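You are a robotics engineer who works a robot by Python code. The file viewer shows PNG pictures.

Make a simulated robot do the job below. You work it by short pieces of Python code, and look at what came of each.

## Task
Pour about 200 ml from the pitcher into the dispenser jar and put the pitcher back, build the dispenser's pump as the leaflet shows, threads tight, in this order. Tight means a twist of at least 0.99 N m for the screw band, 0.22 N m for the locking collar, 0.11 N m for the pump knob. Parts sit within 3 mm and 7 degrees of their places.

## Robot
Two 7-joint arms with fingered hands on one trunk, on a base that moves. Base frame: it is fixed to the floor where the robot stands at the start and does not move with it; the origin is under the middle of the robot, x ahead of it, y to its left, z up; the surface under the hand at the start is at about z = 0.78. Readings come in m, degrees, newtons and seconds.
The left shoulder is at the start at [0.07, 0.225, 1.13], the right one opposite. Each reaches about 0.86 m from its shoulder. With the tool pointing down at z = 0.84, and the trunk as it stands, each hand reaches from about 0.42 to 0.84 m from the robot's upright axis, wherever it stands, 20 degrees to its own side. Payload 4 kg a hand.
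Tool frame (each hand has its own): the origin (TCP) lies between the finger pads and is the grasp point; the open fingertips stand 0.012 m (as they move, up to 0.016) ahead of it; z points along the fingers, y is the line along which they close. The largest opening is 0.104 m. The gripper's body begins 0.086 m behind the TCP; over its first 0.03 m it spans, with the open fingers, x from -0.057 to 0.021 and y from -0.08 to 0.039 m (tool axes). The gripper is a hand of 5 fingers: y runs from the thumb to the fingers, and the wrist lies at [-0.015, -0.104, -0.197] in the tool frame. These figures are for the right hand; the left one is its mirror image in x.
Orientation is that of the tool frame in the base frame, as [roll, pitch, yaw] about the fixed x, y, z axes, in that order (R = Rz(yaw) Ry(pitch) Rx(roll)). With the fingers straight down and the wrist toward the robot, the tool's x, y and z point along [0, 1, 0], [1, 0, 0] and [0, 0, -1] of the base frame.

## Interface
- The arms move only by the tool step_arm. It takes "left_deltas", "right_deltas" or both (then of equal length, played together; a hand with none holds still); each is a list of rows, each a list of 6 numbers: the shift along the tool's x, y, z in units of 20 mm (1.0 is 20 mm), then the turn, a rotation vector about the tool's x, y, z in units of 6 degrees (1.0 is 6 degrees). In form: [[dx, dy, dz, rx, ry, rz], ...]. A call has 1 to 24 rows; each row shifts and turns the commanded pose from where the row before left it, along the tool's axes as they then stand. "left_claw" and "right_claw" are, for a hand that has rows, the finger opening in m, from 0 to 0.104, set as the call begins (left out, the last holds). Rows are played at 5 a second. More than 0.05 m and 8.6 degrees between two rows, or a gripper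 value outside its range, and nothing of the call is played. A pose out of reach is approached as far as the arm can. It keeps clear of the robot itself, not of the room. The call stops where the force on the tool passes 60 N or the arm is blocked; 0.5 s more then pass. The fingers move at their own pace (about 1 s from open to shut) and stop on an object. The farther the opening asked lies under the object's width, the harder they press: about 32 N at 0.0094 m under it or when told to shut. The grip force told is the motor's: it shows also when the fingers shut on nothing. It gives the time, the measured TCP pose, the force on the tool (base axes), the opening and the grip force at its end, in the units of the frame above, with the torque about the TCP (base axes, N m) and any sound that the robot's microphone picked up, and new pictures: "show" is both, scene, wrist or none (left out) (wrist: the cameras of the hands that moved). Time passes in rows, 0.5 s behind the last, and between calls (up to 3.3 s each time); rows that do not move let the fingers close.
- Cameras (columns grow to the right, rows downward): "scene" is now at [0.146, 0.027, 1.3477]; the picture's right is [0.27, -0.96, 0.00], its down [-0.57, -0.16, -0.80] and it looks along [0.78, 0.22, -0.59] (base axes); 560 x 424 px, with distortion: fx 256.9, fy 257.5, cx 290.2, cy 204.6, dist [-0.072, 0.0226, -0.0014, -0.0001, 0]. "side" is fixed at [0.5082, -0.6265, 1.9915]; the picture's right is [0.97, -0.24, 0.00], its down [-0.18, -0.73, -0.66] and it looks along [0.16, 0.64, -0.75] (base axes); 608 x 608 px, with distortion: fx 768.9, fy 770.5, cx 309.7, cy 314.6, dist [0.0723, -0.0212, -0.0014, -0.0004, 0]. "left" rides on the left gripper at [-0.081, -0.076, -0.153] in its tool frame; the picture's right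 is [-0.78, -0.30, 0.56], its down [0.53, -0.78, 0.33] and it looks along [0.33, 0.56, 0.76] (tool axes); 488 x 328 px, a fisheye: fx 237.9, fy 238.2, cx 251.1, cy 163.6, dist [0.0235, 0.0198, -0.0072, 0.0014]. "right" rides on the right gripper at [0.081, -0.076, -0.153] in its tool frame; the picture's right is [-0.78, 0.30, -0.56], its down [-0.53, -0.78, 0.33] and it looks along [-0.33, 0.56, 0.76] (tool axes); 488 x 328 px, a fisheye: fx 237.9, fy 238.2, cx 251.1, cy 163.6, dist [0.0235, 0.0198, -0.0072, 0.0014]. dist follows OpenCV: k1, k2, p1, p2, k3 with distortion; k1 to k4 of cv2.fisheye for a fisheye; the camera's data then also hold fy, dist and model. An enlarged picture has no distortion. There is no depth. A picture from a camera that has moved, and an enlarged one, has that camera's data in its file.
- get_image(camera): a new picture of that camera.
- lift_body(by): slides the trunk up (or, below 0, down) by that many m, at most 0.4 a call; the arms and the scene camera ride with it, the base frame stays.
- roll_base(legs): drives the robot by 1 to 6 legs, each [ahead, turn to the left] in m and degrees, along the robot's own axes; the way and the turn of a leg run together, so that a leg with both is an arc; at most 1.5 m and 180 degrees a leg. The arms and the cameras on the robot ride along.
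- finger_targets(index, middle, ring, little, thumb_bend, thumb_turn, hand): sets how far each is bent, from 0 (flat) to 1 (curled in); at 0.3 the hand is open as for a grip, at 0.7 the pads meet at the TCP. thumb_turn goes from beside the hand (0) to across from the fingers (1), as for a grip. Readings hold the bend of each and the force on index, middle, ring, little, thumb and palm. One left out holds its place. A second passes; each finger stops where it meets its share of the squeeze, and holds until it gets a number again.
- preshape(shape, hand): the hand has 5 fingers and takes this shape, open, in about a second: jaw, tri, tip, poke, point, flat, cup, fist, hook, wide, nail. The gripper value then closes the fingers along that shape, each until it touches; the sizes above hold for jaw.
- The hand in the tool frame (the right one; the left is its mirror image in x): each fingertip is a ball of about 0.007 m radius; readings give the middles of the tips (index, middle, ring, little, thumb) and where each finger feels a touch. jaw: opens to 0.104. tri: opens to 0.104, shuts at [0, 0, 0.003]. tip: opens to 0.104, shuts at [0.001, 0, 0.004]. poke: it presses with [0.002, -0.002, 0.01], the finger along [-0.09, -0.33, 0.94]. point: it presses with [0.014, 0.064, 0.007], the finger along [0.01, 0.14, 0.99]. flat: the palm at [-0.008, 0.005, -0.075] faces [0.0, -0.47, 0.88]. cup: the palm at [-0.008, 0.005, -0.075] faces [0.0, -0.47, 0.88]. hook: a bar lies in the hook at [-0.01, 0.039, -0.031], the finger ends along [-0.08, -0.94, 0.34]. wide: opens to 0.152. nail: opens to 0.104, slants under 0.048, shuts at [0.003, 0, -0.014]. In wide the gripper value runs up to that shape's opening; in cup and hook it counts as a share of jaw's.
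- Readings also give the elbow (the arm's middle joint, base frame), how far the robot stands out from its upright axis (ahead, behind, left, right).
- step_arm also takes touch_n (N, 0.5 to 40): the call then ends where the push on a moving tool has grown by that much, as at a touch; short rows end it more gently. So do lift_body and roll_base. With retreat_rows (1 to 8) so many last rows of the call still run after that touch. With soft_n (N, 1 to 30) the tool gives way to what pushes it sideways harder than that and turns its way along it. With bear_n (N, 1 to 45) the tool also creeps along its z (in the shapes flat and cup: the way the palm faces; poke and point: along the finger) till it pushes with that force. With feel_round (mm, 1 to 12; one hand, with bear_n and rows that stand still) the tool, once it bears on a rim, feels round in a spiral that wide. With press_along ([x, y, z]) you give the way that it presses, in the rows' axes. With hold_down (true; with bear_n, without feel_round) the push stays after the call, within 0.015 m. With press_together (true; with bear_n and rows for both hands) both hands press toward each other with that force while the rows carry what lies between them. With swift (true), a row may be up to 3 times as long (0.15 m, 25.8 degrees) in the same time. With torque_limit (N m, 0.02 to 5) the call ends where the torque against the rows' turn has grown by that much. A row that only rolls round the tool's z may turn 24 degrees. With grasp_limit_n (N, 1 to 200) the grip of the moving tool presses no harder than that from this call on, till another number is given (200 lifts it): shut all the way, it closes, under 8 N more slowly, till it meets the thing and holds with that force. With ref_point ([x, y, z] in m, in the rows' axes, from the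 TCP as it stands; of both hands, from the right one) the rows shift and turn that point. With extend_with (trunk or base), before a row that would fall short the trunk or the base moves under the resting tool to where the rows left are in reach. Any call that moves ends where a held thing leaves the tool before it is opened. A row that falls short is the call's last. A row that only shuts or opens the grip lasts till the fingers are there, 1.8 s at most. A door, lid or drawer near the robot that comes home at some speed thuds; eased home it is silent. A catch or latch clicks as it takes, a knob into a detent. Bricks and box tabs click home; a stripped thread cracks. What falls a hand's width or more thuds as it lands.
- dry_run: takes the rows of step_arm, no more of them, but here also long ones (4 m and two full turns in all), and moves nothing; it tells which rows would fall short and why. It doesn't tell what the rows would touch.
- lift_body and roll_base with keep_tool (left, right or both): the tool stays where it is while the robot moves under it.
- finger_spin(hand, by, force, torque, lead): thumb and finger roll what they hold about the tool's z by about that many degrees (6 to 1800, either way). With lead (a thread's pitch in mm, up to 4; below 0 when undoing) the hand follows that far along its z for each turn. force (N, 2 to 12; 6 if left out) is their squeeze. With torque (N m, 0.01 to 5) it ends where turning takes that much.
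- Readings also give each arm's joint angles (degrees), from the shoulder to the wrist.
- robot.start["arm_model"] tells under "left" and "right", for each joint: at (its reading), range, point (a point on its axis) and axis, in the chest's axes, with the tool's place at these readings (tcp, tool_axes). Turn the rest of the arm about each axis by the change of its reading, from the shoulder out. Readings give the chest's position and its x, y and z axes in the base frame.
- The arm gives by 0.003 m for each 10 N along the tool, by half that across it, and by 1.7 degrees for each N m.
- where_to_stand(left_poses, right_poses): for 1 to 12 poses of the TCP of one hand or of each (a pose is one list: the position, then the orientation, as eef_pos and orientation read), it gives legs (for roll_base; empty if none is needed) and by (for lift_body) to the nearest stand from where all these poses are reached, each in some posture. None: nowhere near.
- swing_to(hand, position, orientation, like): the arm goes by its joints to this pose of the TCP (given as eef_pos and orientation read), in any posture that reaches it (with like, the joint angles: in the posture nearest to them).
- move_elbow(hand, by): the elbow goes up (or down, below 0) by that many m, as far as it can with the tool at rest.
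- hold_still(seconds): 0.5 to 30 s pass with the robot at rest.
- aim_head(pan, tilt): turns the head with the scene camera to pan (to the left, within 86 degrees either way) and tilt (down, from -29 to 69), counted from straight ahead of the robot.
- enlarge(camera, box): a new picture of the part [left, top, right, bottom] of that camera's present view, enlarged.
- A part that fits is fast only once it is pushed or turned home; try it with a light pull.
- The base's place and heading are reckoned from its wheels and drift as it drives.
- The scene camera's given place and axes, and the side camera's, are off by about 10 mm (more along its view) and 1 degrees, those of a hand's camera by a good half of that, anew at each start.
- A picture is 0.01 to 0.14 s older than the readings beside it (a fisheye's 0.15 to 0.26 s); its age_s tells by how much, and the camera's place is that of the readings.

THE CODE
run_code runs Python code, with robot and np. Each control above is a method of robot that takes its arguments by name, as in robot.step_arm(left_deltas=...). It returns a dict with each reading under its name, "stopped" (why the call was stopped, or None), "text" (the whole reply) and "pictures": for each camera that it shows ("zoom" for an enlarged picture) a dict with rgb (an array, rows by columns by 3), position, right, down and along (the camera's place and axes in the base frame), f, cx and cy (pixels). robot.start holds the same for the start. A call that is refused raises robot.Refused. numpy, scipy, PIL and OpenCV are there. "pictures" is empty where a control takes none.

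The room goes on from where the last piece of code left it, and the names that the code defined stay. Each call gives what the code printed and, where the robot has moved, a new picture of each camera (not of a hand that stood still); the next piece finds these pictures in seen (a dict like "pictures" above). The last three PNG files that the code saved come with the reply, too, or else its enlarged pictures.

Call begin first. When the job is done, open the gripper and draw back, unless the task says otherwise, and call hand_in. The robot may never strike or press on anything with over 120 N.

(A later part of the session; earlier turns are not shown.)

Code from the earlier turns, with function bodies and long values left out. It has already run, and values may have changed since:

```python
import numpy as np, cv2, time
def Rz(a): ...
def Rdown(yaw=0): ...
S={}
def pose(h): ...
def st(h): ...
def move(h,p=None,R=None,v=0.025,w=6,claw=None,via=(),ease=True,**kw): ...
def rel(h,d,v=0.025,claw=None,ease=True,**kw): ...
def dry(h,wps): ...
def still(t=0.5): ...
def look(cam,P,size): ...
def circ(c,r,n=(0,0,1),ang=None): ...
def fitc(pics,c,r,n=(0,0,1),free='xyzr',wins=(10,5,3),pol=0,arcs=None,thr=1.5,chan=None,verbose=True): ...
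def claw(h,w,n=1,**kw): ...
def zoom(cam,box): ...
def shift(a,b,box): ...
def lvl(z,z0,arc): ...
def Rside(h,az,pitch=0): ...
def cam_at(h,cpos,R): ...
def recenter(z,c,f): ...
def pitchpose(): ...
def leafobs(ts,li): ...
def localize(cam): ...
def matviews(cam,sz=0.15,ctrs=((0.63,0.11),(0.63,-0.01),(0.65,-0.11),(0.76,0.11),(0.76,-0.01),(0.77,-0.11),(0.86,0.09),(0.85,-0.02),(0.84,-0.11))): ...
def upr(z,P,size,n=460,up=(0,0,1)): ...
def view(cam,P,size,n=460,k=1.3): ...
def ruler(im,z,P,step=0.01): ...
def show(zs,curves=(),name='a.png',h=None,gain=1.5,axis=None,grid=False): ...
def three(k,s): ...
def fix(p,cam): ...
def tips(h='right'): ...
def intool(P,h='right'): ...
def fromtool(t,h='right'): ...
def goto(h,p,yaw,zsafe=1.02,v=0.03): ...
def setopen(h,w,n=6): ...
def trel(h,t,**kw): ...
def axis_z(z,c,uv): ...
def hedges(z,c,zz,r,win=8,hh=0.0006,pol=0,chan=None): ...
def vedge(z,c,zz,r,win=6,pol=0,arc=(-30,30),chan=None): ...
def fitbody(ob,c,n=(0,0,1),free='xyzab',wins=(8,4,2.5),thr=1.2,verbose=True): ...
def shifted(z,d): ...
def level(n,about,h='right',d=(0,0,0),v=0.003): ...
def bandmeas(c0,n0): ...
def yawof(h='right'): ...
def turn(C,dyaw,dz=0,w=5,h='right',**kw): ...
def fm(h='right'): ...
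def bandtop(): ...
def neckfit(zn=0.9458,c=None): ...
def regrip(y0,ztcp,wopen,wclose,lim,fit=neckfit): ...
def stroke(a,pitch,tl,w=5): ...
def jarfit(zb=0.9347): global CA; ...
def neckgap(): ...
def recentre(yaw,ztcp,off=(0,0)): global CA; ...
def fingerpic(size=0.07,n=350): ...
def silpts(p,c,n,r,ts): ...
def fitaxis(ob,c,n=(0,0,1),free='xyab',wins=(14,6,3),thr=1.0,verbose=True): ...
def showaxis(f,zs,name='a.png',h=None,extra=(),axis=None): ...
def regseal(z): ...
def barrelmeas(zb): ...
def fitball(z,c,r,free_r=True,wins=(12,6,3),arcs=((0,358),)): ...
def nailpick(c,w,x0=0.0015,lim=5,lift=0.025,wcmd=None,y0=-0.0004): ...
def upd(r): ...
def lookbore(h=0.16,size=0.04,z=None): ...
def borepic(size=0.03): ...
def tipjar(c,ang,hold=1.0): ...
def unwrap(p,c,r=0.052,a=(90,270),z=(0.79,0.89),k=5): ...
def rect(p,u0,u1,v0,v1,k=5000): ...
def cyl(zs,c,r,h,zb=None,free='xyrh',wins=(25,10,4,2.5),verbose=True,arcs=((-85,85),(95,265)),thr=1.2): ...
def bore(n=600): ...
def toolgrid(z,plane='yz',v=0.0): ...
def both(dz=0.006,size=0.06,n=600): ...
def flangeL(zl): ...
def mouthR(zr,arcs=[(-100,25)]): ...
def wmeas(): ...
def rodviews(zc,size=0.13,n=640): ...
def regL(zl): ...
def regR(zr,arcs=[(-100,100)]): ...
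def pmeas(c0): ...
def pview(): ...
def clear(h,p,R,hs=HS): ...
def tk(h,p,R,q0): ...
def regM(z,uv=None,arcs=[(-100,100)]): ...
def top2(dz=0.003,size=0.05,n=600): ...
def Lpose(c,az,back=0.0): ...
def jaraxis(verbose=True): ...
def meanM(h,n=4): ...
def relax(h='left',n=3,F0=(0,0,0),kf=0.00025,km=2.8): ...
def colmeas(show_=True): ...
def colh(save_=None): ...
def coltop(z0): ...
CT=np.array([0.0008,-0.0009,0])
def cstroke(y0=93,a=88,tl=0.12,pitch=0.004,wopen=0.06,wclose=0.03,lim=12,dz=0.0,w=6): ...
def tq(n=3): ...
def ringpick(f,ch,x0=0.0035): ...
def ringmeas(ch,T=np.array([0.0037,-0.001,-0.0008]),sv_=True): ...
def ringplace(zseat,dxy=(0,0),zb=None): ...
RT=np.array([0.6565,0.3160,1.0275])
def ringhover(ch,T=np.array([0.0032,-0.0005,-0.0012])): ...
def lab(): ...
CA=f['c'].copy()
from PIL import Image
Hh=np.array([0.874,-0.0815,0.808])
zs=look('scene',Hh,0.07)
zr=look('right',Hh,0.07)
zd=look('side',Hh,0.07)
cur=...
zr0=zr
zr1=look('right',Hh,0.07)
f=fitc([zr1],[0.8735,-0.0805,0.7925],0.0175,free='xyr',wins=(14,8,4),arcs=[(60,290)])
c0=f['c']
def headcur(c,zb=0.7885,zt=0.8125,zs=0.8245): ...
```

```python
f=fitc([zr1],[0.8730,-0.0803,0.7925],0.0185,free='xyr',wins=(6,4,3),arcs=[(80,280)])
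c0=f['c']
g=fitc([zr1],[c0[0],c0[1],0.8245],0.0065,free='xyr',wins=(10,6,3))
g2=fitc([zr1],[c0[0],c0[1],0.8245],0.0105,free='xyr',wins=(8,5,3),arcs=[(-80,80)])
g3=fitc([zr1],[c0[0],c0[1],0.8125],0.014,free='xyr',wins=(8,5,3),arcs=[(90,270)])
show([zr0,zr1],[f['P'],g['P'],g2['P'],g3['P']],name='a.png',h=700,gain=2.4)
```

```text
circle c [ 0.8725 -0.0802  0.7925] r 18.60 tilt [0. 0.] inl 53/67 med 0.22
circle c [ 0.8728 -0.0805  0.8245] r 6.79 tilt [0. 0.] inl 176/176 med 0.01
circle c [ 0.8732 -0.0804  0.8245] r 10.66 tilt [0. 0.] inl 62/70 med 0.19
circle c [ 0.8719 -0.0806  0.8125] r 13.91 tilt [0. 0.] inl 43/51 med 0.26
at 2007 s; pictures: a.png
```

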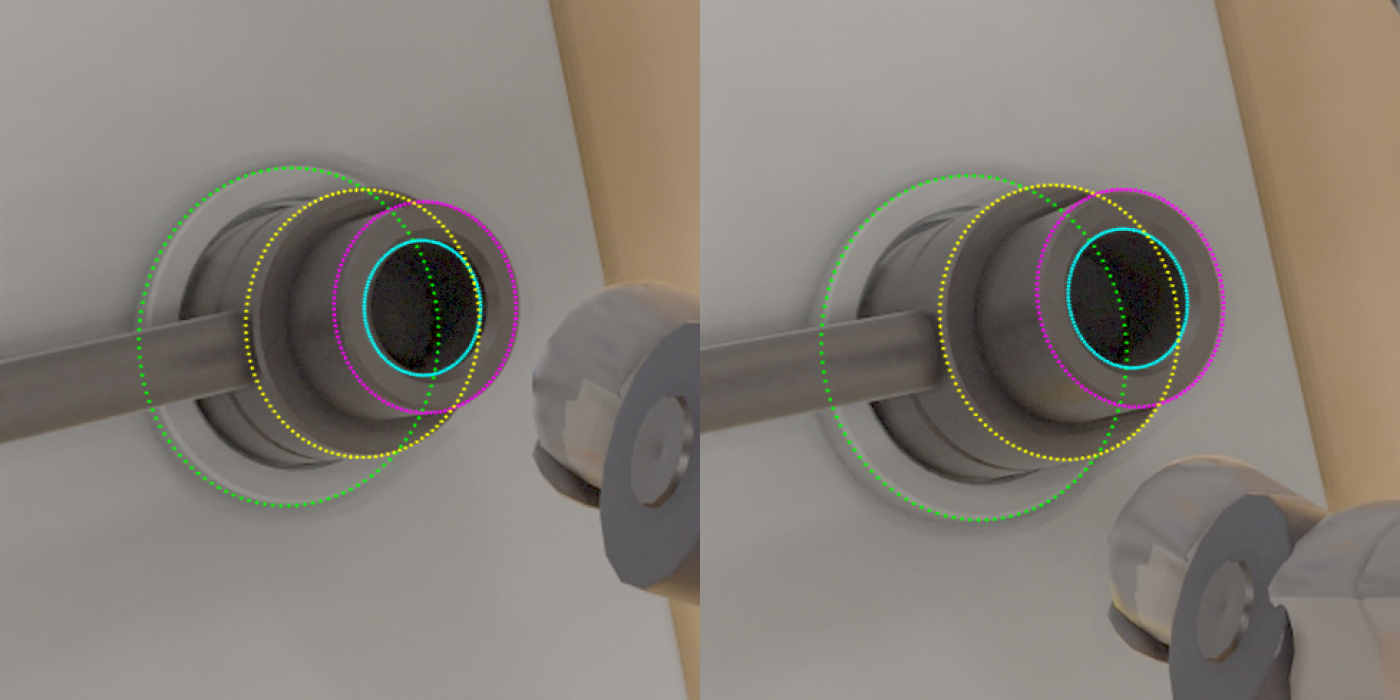

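```python
cH=np.array([0.8725,-0.0804,0.8075])
def centre_on(c,ct=CT,h='right',z=None,v=0.004,**kw):
    p,R=pose(h); t=np.array(c,float)-R@np.array([ct[0],ct[1],0]); 
    if z is None: t[2]=p[2]
    else: t[2]=z
    return rel(h,t-p,v=v,**kw)
centre_on(cH); 
r=centre_on(cH,z=0.825,v=0.006,touch_n=3); print(r['stopped']); st('right')
r=centre_on(cH,z=0.8075,v=0.003,touch_n=2.5); print(r['stopped']); still(); st('right'); print(intool(cH))
a=look('right',cH,0.09); b_=look('scene',cH,0.1); show([a,b_],name='a.png',h=600,gain=2.2)
```

```text
None
right pos [0.8722, -0.0803, 0.8252] rpy [179.9, -0.1, 148.0] F [0.3, -0.1, -0.7] M [0.02, -0.03, 0.0] w 0.0453 g 0.0 ff [0.0, 0.0, 0.0, 0.0, 0.0, 0.0] q [59.6, 41.1, -71.5, 44.6, 110.0, -50.1, -63.0] t 2009.5
None
right pos [0.875, -0.0779, 0.8067] rpy [179.9, -0.1, 148.0] F [0.2, -0.4, 0.1] M [-0.04, 0.01, -0.03] w 0.0453 g 0.0 ff [0.1, 0.0, 0.0, 0.1, 0.1, 0.0] q [58.4, 38.2, -70.1, 39.4, 110.7, -50.2, -66.9] t 2012.0
[ 0.0008 -0.0034 -0.0008]
at 2012 s; pictures: scene, right, side, a.png
```

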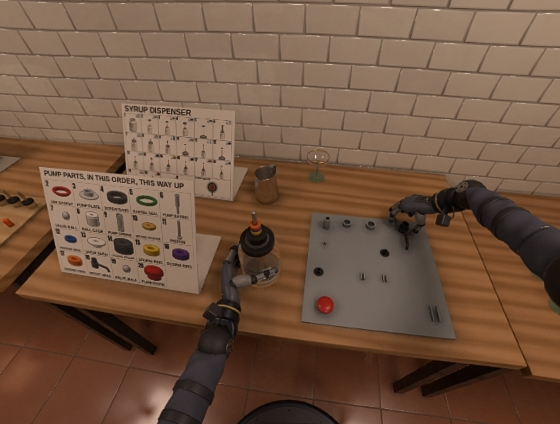

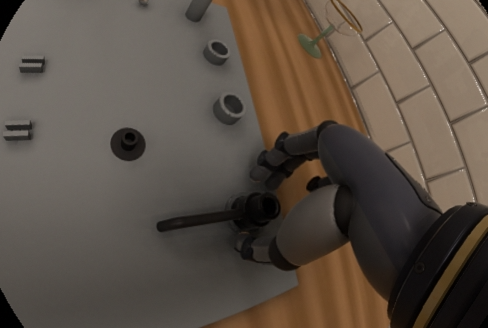

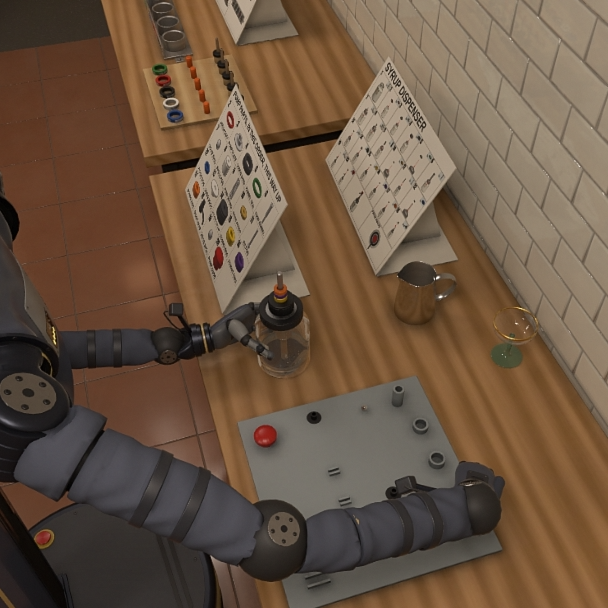

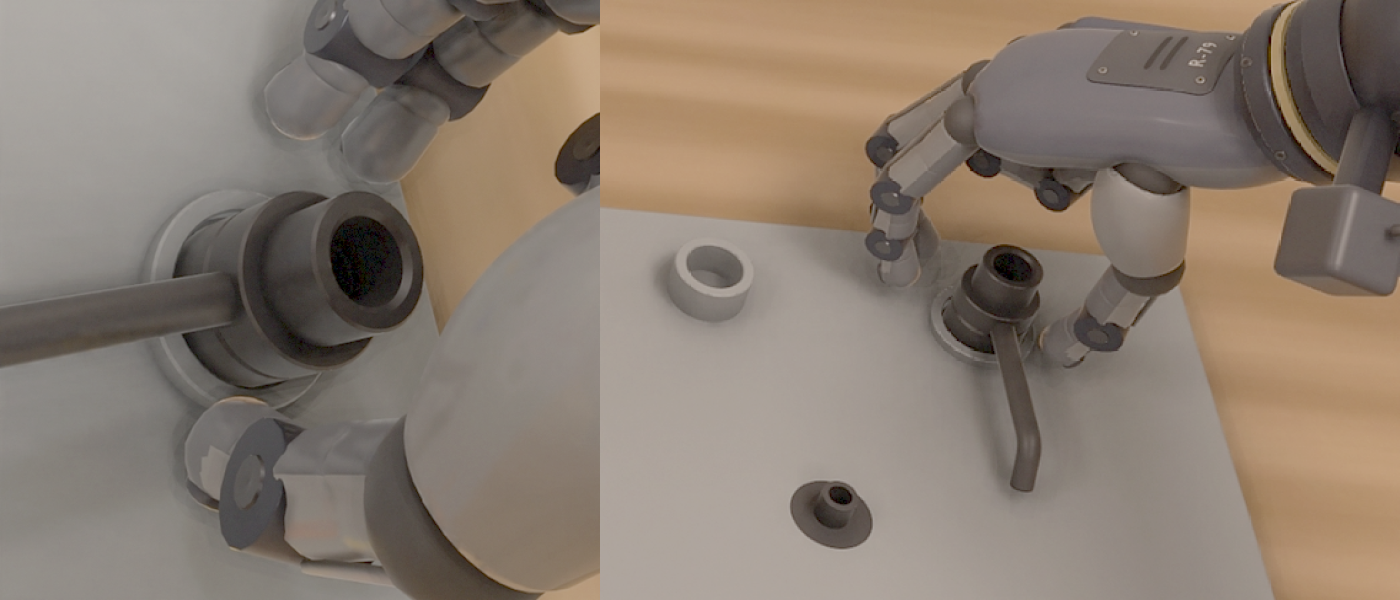

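```python
def borefit(c,z=0.8245,size=0.06):
    p=look('right',[c[0],c[1],z-0.008],size); g=fitc([p],[c[0],c[1],z],0.0068,free='xyr',wins=(12,6,3)); return g,p
g,p=borefit(cH); print(intool(g['c']))
centre_on(g['c'],ct=(0.0003,-0.0009),z=0.8072,v=0.002,touch_n=3); still()
g,p=borefit(cH); print(intool(g['c']))
claw('right',0.018,8,grasp_limit_n=10); still(); st('right'); print(tips(),S['right_touch']); fm()
g,p=borefit(cH); print(intool(g['c']))
b_=look('scene',cH,0.1); show([p,b_],[g['P']],name='a.png',h=600,gain=2.2)
```

```text
circle c [ 0.8733 -0.0805  0.8245] r 6.81 tilt [0. 0.] inl 177/179 med 0.02
[ 0.0001 -0.003  -0.0178]
circle c [ 0.874  -0.0815  0.8245] r 6.80 tilt [0. 0.] inl 176/180 med 0.02
[ 0.0007 -0.001  -0.0177]
right pos [0.8735, -0.0807, 0.8077] rpy [179.9, -0.1, 148.0] F [0.7, -0.8, 2.4] M [0.01, 0.01, -0.04] w 0.0202 g 8.4 ff [3.8, 2.2, 0.0, 0.1, 7.0, 0.0] q [58.2, 38.7, -70.0, 40.0, 110.7, -50.2, -66.8] t 2016.5
[[ 0.0085  0.0164  0.0033]
 [-0.0091  0.0157  0.0034]
 [-0.0252 -0.0042 -0.0657]
 [-0.0367 -0.0045 -0.0711]
 [-0.0001 -0.0187  0.0025]] [[0.0064, 0.0129, 0.0036], [-0.0052, 0.0121, 0.0035], None, None, [0.0005, -0.0141, 0.0035]]
r yaw 58.0 z 0.8077 F [0.7, -0.8, 2.4] M [0.01, 0.01, -0.04] g 8.4 ff [3.8, 2.2, 0.0, 0.1, 7.0, 0.0] | L F [-0.9, 1.0, -6.8] M [-0.08, -0.08, -0.01]
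circle c [ 0.8737 -0.0806  0.8245] r 7.85 tilt [0. 0.] inl 38/64 med 0.81
[-0.0001  0.0002 -0.0168]
at 2017 s; pictures: scene, right, side, a.png
```

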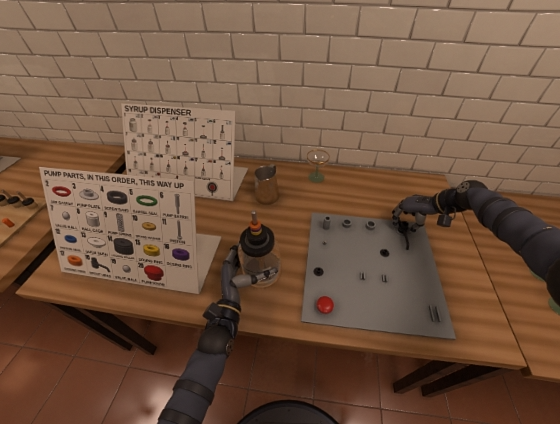

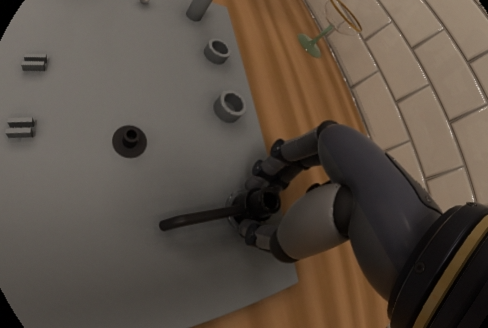

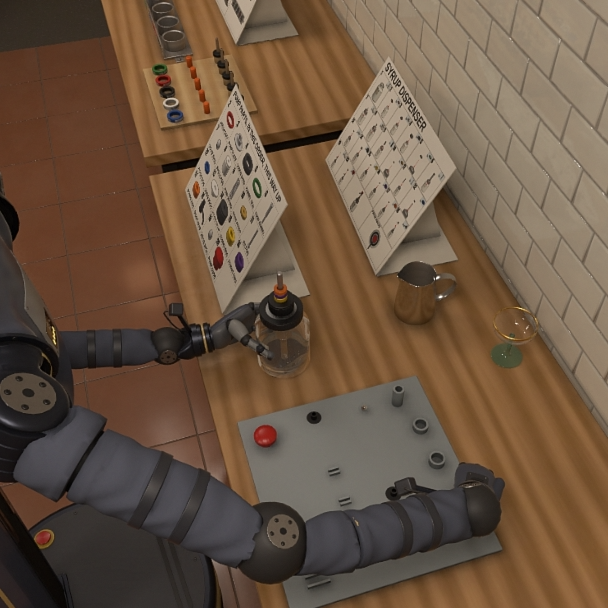

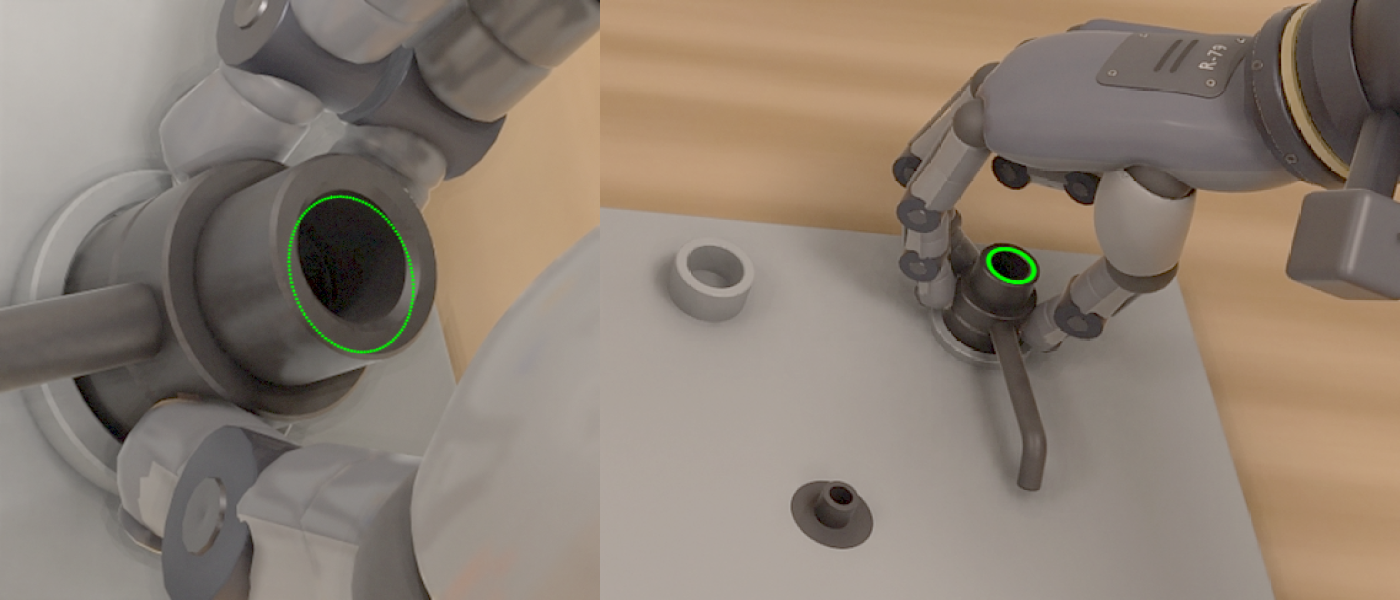

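```python
claw('right',0.012,4,grasp_limit_n=12); still(); st('right')
Pref=fromtool([0,0,0]); ref_pose=pose('right')
hr0=look('right',Pref,0.07); hw0=look('right',Pref+[-0.03,0,0],0.13)
r=rel('right',[0,0,0.008],v=0.002); fm()
r=rel('right',[0,0,0.02],v=0.005); still(); fm(); print(tips(),S['right_touch'])
hr1=look('right',fromtool([0,0,0]),0.07); hw1=look('right',fromtool([0,0,0])+[-0.03,0,0],0.13)
show([hr0,hr1,hw1],name='a.png',h=520,gain=2.2)
```

```text
right pos [0.8733, -0.0809, 0.8077] rpy [179.9, -0.1, 148.0] F [-0.4, -1.8, 1.7] M [0.03, 0.02, 0.03] w 0.0196 g 11.7 ff [6.1, 4.4, 0.0, 0.0, 11.6, 0.0] q [58.2, 38.7, -70.0, 40.0, 110.7, -50.2, -66.7] t 2018.0
r yaw 58.0 z 0.8153 F [0.0, -0.4, -0.6] M [0.03, -0.03, 0.03] g 7.8 ff [5.1, 2.6, 0.0, 0.1, 7.3, 0.0] | L F [0.2, 0.3, -7.5] M [-0.05, -0.12, 0.02]
r yaw 58.0 z 0.8359 F [0.0, -0.9, 0.5] M [0.01, -0.02, 0.02] g 8.6 ff [5.1, 3.1, 0.0, 0.0, 7.4, 0.0] | L F [-0.9, 0.5, -7.4] M [-0.02, -0.09, -0.01]
[[ 0.009   0.018   0.0044]
 [-0.0094  0.0172  0.0036]
 [-0.0252 -0.0042 -0.0657]
 [-0.0367 -0.0045 -0.0711]
 [ 0.0005 -0.018   0.0032]] [[0.0075, 0.014, 0.0039], [-0.0048, 0.0124, 0.0046], None, None, [-0.0002, -0.0127, 0.0045]]
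at 2022 s; pictures: scene, right, side, a.png
```

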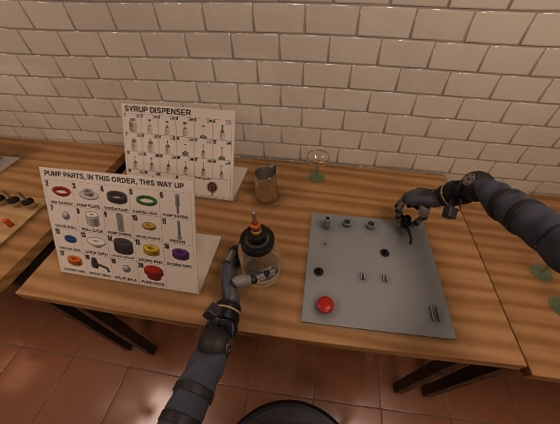

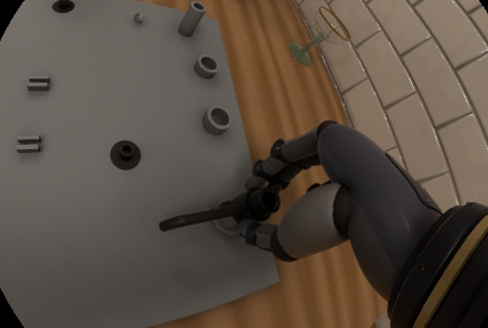

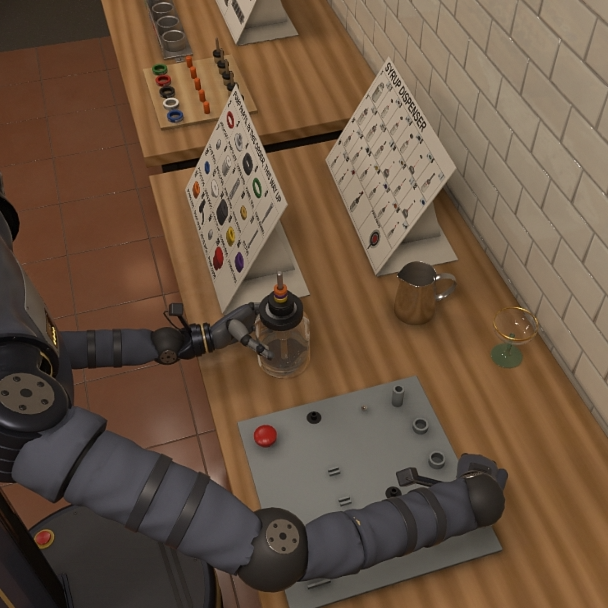

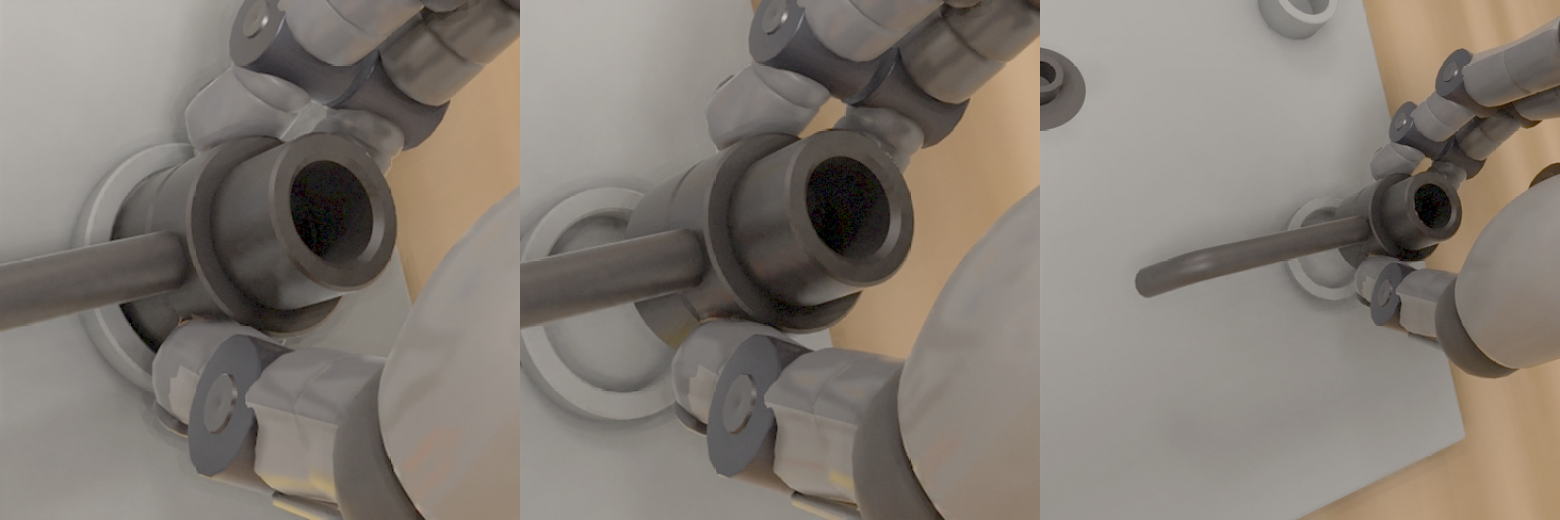

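```python
YH=62
wps=[(np.array([0.85,-0.05,0.95]),Rdown(58)),(np.array([0.78,0.10,1.08]),Rdown(60)),(np.array([RT[0],RT[1],1.08]),Rdown(YH))]
try: print(dry('right',wps))
except Exception as e: print('err',e)
```

```text
every row is in reach
right fingertips at the last pose, as now bent (base frame): [[0.655, 0.336, 1.074], [0.671, 0.326, 1.074], [0.675, 0.3, 1.144], [0.685, 0.294, 1.149], [0.646, 0.3, 1.075]]
at 2022 s; pictures: scene, side
```

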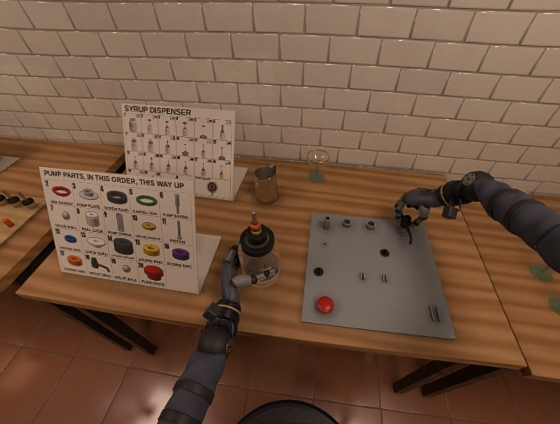

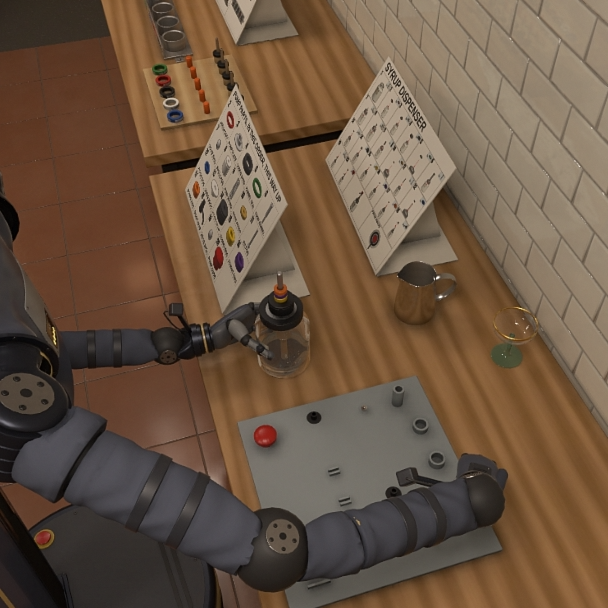

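```python
r=move('right',wps[-1][0],wps[-1][1],v=0.025,via=wps[:-1]); print(r['stopped']); 
move('right',np.array([RT[0],RT[1],1.058]),Rdown(YH),v=0.006,touch_n=2); still(); st('right'); print(tips(),S['right_touch'])
L=view('left',RT+[0,0,0.012],0.07,560); Rr=view('right',RT+[0,0,0.012],0.07,560); Sc=view('scene',RT+[0,0,0.012],0.07,560)
show([L,Rr,Sc],name='a.png',h=520,gain=2.0)
```

```text
None
right pos [0.6561, 0.3175, 1.0581] rpy [-179.8, -0.3, 152.1] F [0.6, -0.6, 0.7] M [0.06, 0.01, 0.03] w 0.0201 g 8.5 ff [5.2, 3.0, 0.0, 0.0, 7.2, 0.1] q [86.6, 18.9, -85.0, 99.9, 68.5, -62.3, 33.0] t 2030.9
[[ 0.009   0.018   0.0044]
 [-0.0094  0.0172  0.0036]
 [-0.0252 -0.0042 -0.0657]
 [-0.0367 -0.0045 -0.0711]
 [ 0.0005 -0.018   0.0032]] [[0.0074, 0.0145, 0.004], [-0.0053, 0.0138, 0.0037], None, None, [0.0011, -0.0128, 0.0041]]
at 2031 s; pictures: scene, right, side, a.png
```

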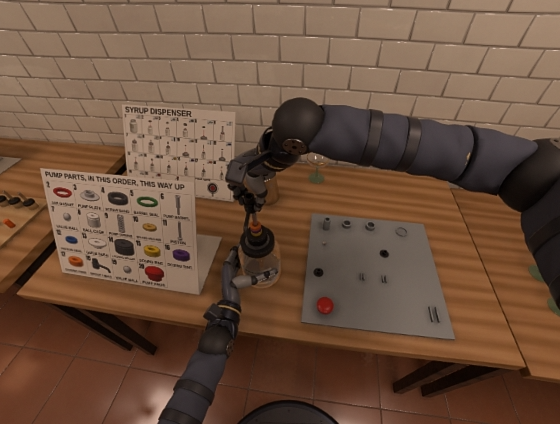

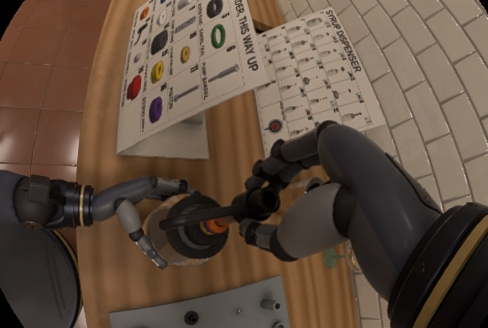

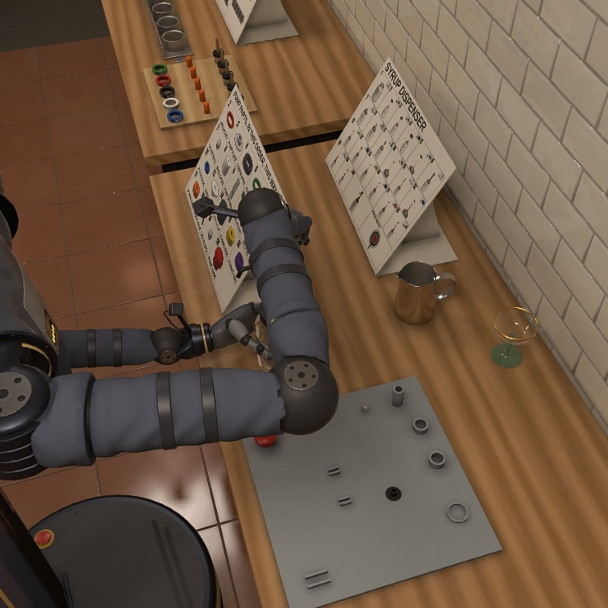

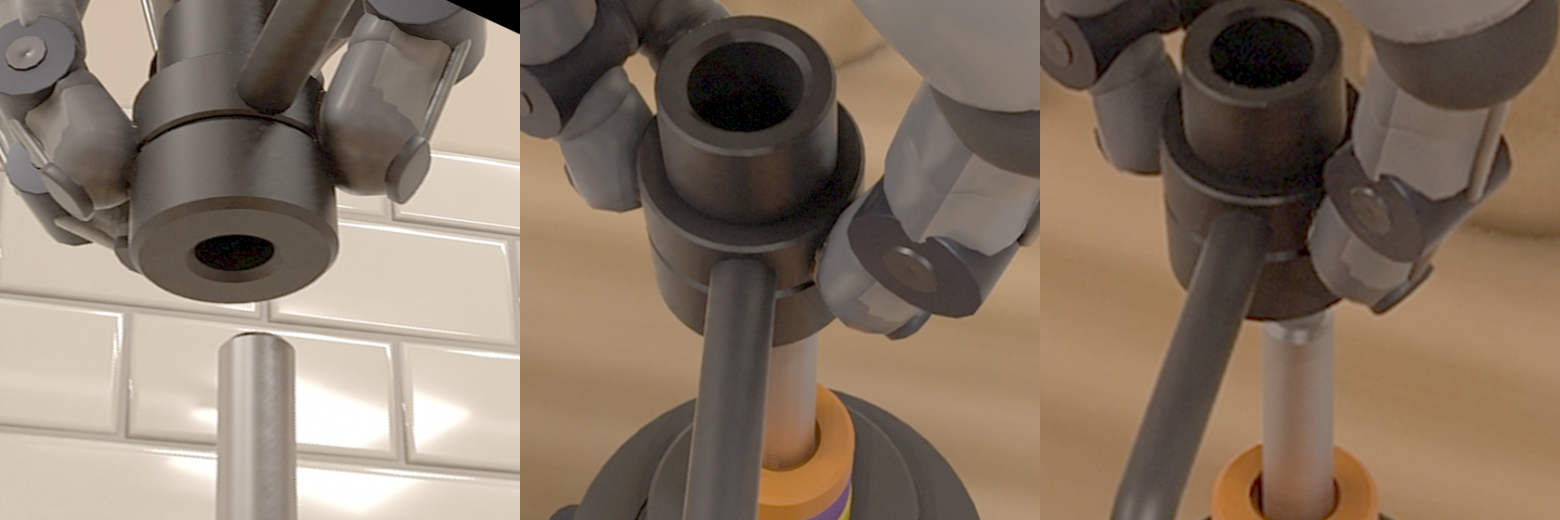

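```python
def headmeas(verbose=True,size=0.07):
    zt=pose('right')[0][2]; hb=fromtool([0.0003,0,0.0192]); mid=(hb+RT)/2
    L=view('left',mid,size,560); Rr=view('right',mid,size,560); Sc=view('scene',mid,size,560)
    return L,Rr,Sc,hb
L,Rr,Sc,hb=headmeas(); print(hb)
for nm,z in (('L',L),('R',Rr),('S',Sc)):
    d=z['position']-RT; print(nm,np.degrees(np.arctan2(d[1],d[0]))%360,np.degrees(np.arctan2(d[2],np.hypot(*d[:2]))),np.linalg.norm(d))
f1=fitc([L],hb+[0,0.001,0],0.0053,free='xyr',wins=(25,10,4,3))
print(hedges(L,RT,1.015,0.005,win=25)); print(hedges(L,hb,hb[2]+0.004,0.014,win=25))
print(hedges(Rr,RT,1.000,0.005,win=25)); print(hedges(Rr,hb,hb[2]+0.004,0.014,win=25))
print(hedges(Sc,RT,1.012,0.005,win=30)); print(hedges(Sc,hb,hb[2]+0.004,0.014,win=30))
show([L,Rr,Sc],[f1['P'],circ(RT-[0,0,0.0013],0.005),circ(hb+[0,0,0.001],0.014),circ(hb+[0,0,0.036],0.0068)],name='a.png',h=520,gain=2.0)
```

```text
[0.6557 0.3176 1.0389]
L 170.6178249095693 -27.120081701414016 0.1889318882713164
R 193.81739424872694 58.01960126838008 0.2196652065931228
S 203.08440126316088 47.295930408895885 0.5467374973403477
circle c [0.654  0.32   1.0389] r 5.15 tilt [0. 0.] inl 104/138 med 0.29
(np.float64(-0.00046269260282706144), np.float64(0.0049255878551064175), array([-0.163 , -0.9866,  0.    ]))
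(np.float64(-0.002113559026489442), np.float64(0.014108439871918219), array([-0.1543, -0.988 ,  0.    ]))
(np.float64(0.0016283605229262604), np.float64(0.004043625064234734), array([ 0.2388, -0.9711,  0.    ]))
(np.float64(-0.001128818200880176), np.float64(0.012968426175876572), array([ 0.2536, -0.9673,  0.    ]))
(np.float64(-0.00025713306382345097), np.float64(0.004871449824785771), array([ 0.3921, -0.9199,  0.    ]))
(np.float64(-0.002513196077615987), np.float64(0.013337331662478078), array([ 0.3966, -0.918 ,  0.    ]))
at 2031 s; pictures: a.png
```

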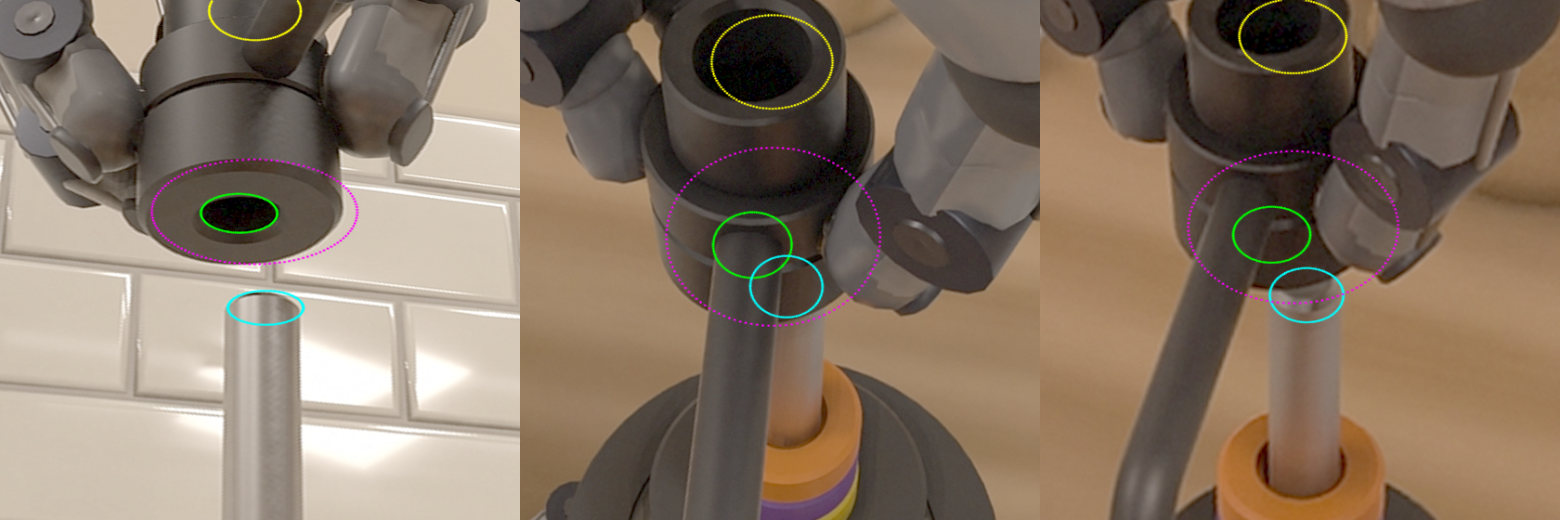

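```python
rel('right',[0.001,-0.0033,-0.007],v=0.002,touch_n=1.5); still(); st('right')
L,Rr,Sc,hb=headmeas(size=0.055); print(hb)
hb2=hb+np.array([-0.0003,0.0021,0])
f1=fitc([L],hb2,0.0066,free='xyr',wins=(8,5,3))
f2=fitc([L],hb2+[0,0,0.0013],0.0053,free='xyr',wins=(8,5,3))
f3=fitc([L],hb2,0.013,free='xyr',wins=(8,5,3))
a=hedges(L,RT,1.020,0.005,win=25); b_=hedges(L,hb2,hb[2]+0.004,0.014,win=25); print(a,b_,(hb2-RT)@a[2]+b_[0]-a[0])
a=hedges(Sc,RT,1.010,0.005,win=30); b_=hedges(Sc,hb2,hb[2]+0.004,0.014,win=20); print(a,b_,(hb2-RT)@a[2]+b_[0]-a[0])
show([L,Rr,Sc],[f1['P'],circ(RT-[0,0,0.0013],0.005),circ(hb2+[0,0,0.001],0.014),circ(hb2+[0,0,0.036],0.0068)],name='a.png',h=520,gain=2.0)
```

```text
right pos [0.6581, 0.3148, 1.0518] rpy [-179.8, -0.3, 152.1] F [-0.5, -0.5, -0.6] M [0.01, -0.02, -0.01] w 0.0201 g 7.9 ff [5.2, 3.0, 0.0, 0.0, 7.3, 0.1] q [85.8, 19.6, -85.3, 100.2, 67.8, -61.7, 32.8] t 2032.9
[0.6577 0.3149 1.0326]
circle c [0.6591 0.3155 1.0326] r 6.50 tilt [0. 0.] inl 99/162 med 0.80
circle c [0.6596 0.3155 1.0339] r 4.88 tilt [0. 0.] inl 97/139 med 0.70
circle c [0.6573 0.3168 1.0326] r 13.18 tilt [0. 0.] inl 50/79 med 0.65
(np.float64(-0.0005247607770970179), np.float64(0.004952346407785807), array([-0.1636, -0.9865,  0.    ])) (np.float64(0.0010564157106574404), np.float64(0.014112563456715747), array([-0.1568, -0.9876,  0.    ])) 0.0004172038869264249
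(np.float64(-0.0005670672638967879), np.float64(0.00521418791915716), array([ 0.3921, -0.9199,  0.    ])) (np.float64(-0.00040165969016095135), np.float64(0.012844065143621667), array([ 0.3935, -0.9193,  0.    ])) -0.0004218213380706388
at 2033 s; pictures: scene, right, side, a.png
```

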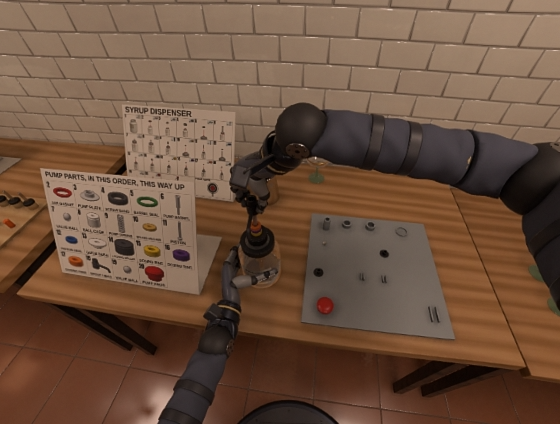

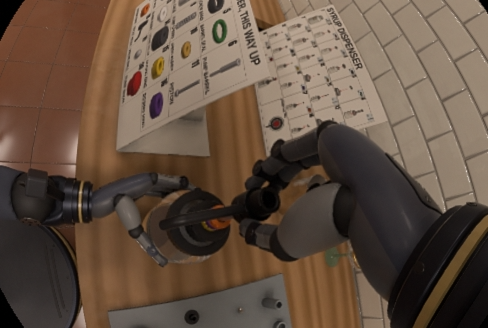

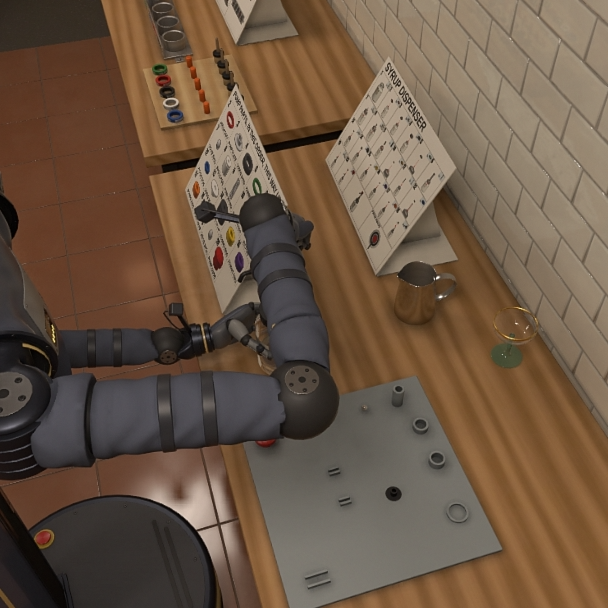

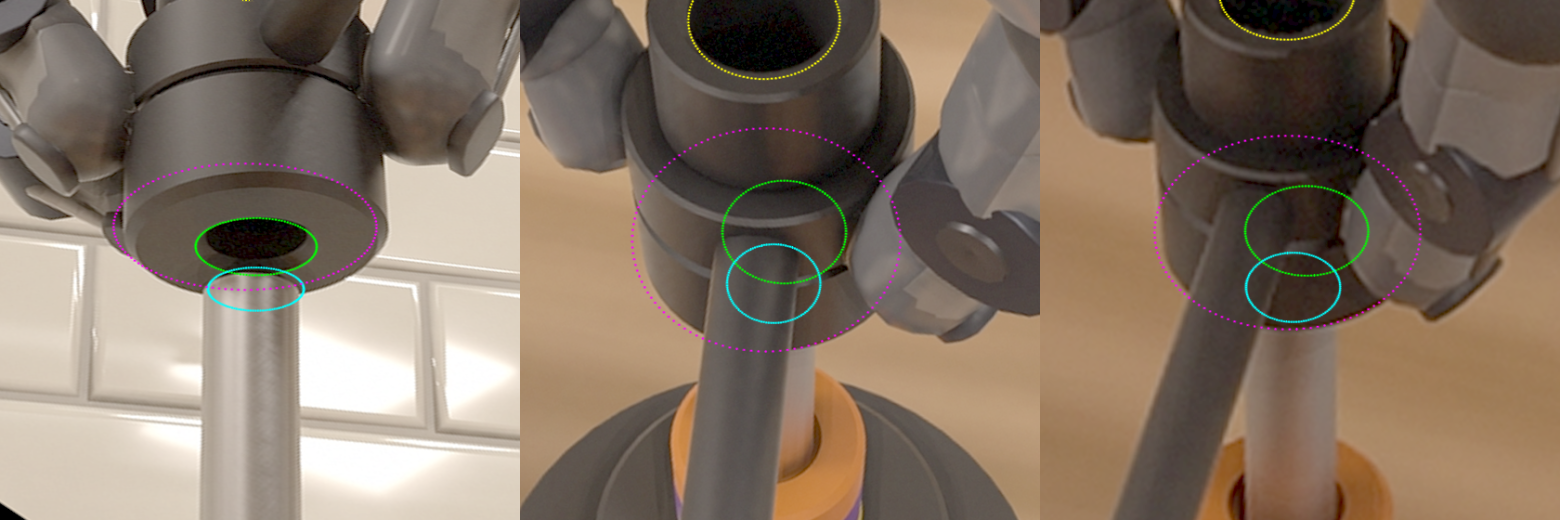

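```python
a1=hedges(L,hb2,hb[2]+0.003,0.014,win=20); a2=hedges(L,hb2,hb[2]+0.010,0.014,win=20); print(a1[:2],a2[:2])
from scipy.spatial.transform import Rotation as Rot
def rotabout(h,C,rv,d=(0,0,0),**kw):
    p,R=pose(h); Q=Rot.from_rotvec(np.radians(rv)).as_matrix(); return move(h,C+Q@(p-C)+np.array(d),Q@R,**kw)
rotabout('right',hb2,[2.0,0,0],d=(-0.0005,0.0002,0),v=0.002,w=1); still(); st('right')
r=rel('right',[0,0,-0.012],v=0.001,ease=False,touch_n=1.5); print(r['stopped']); still(); fm()
L,Rr,Sc,hb=headmeas(size=0.07); show([L,Rr,Sc],name='a.png',h=520,gain=2.0)
```

```text
(np.float64(0.0010784846082444362), np.float64(0.01411306326402677)) (np.float64(0.0009196693832099515), np.float64(0.01401290316141407))
right pos [0.6581, 0.3144, 1.0512] rpy [178.4, -1.0, 152.0] F [-0.1, -0.4, -0.3] M [0.03, 0.01, -0.01] w 0.0201 g 8.4 ff [5.0, 2.9, 0.1, 0.0, 7.3, 0.0] q [85.8, 20.7, -85.3, 101.4, 67.4, -59.9, 33.5] t 2034.8
STOPPED: stopped in row 12 (right hand): the force on the tool changed by as much as was asked; the commanded pose now lies on the row's line, as far along as the tool got
stopped in row 12 (right hand): the force on the tool changed by as much as was asked; the commanded pose now lies on the row's line, as far along as the tool got
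r yaw 62.0 z 1.0434 F [-0.3, 0.0, -0.1] M [0.02, 0.0, 0.0] g 8.6 ff [5.4, 3.7, 0.0, 0.0, 7.5, 0.1] | L F [0.5, 0.2, -8.0] M [-0.02, -0.09, 0.07]
at 2038 s; pictures: scene, right, side, a.png
```

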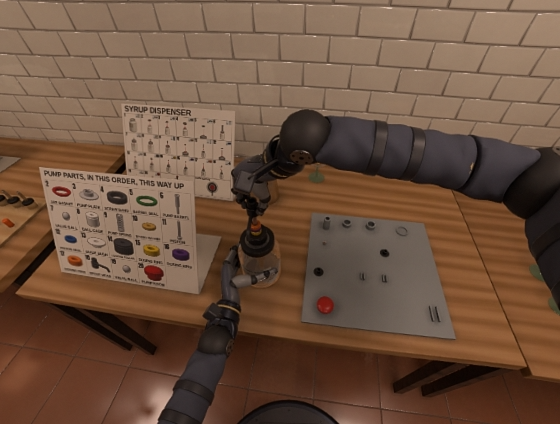

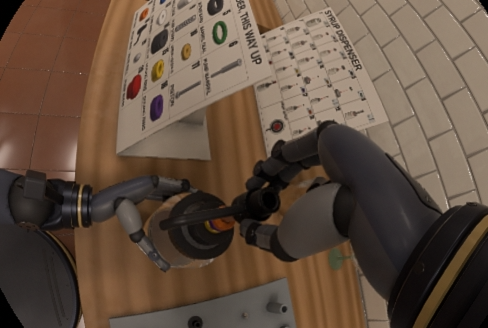

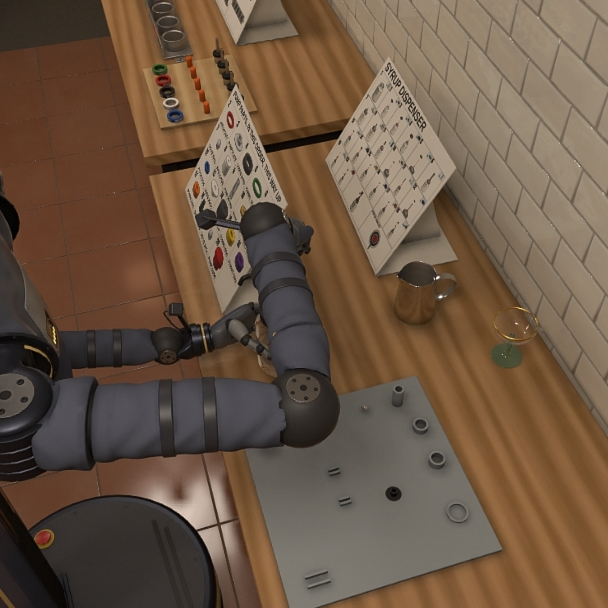

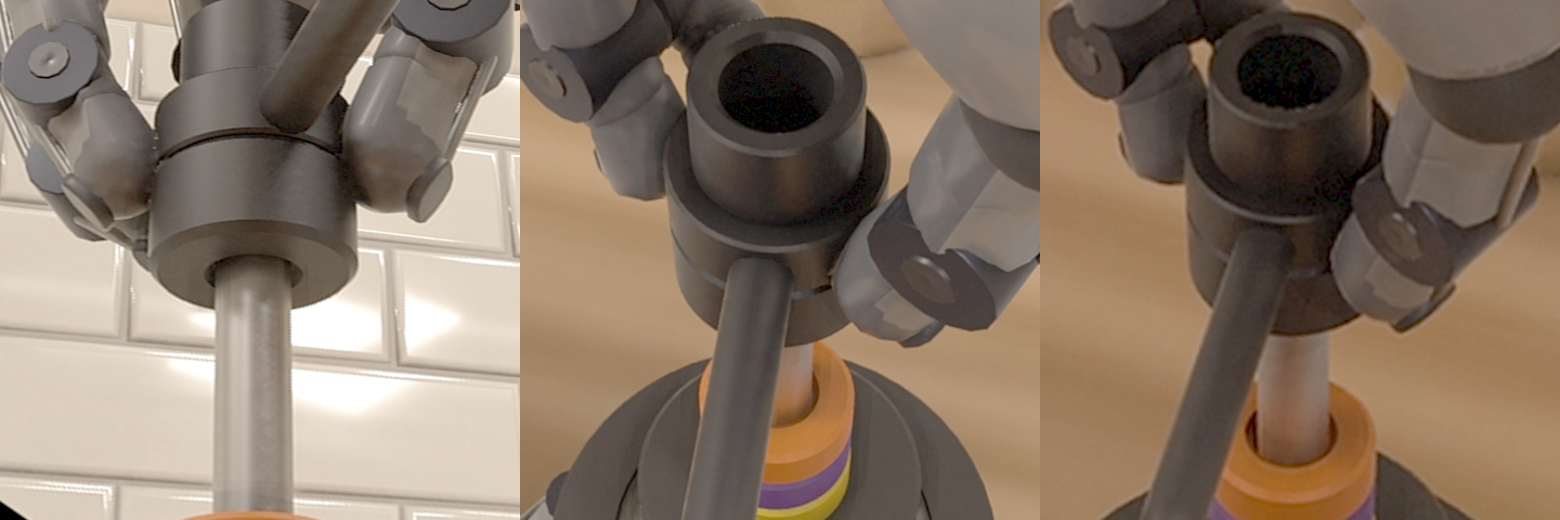

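```python
Lz=look('left',np.r_[CA[:2],0.85],0.16); Sz=look('scene',np.r_[CA[:2],0.85],0.18); Rz_=look('right',np.r_[CA[:2],0.85],0.18)
im=np.vstack([unwrap(p,CA,z=(0.80,0.885),k=7) for p in (Lz,Sz)])
Image.fromarray(im).save('b.png')
Sw=view('scene',np.r_[CA[:2],0.94]+[-0.03,0,0],0.26,700); Rw=view('right',np.r_[CA[:2],0.94]+[-0.03,0,0],0.2,700)
show([Sw,Rw],name='a.png',h=700,gain=1.8)
```

```text
at 2038 s; pictures: b.png, a.png
```

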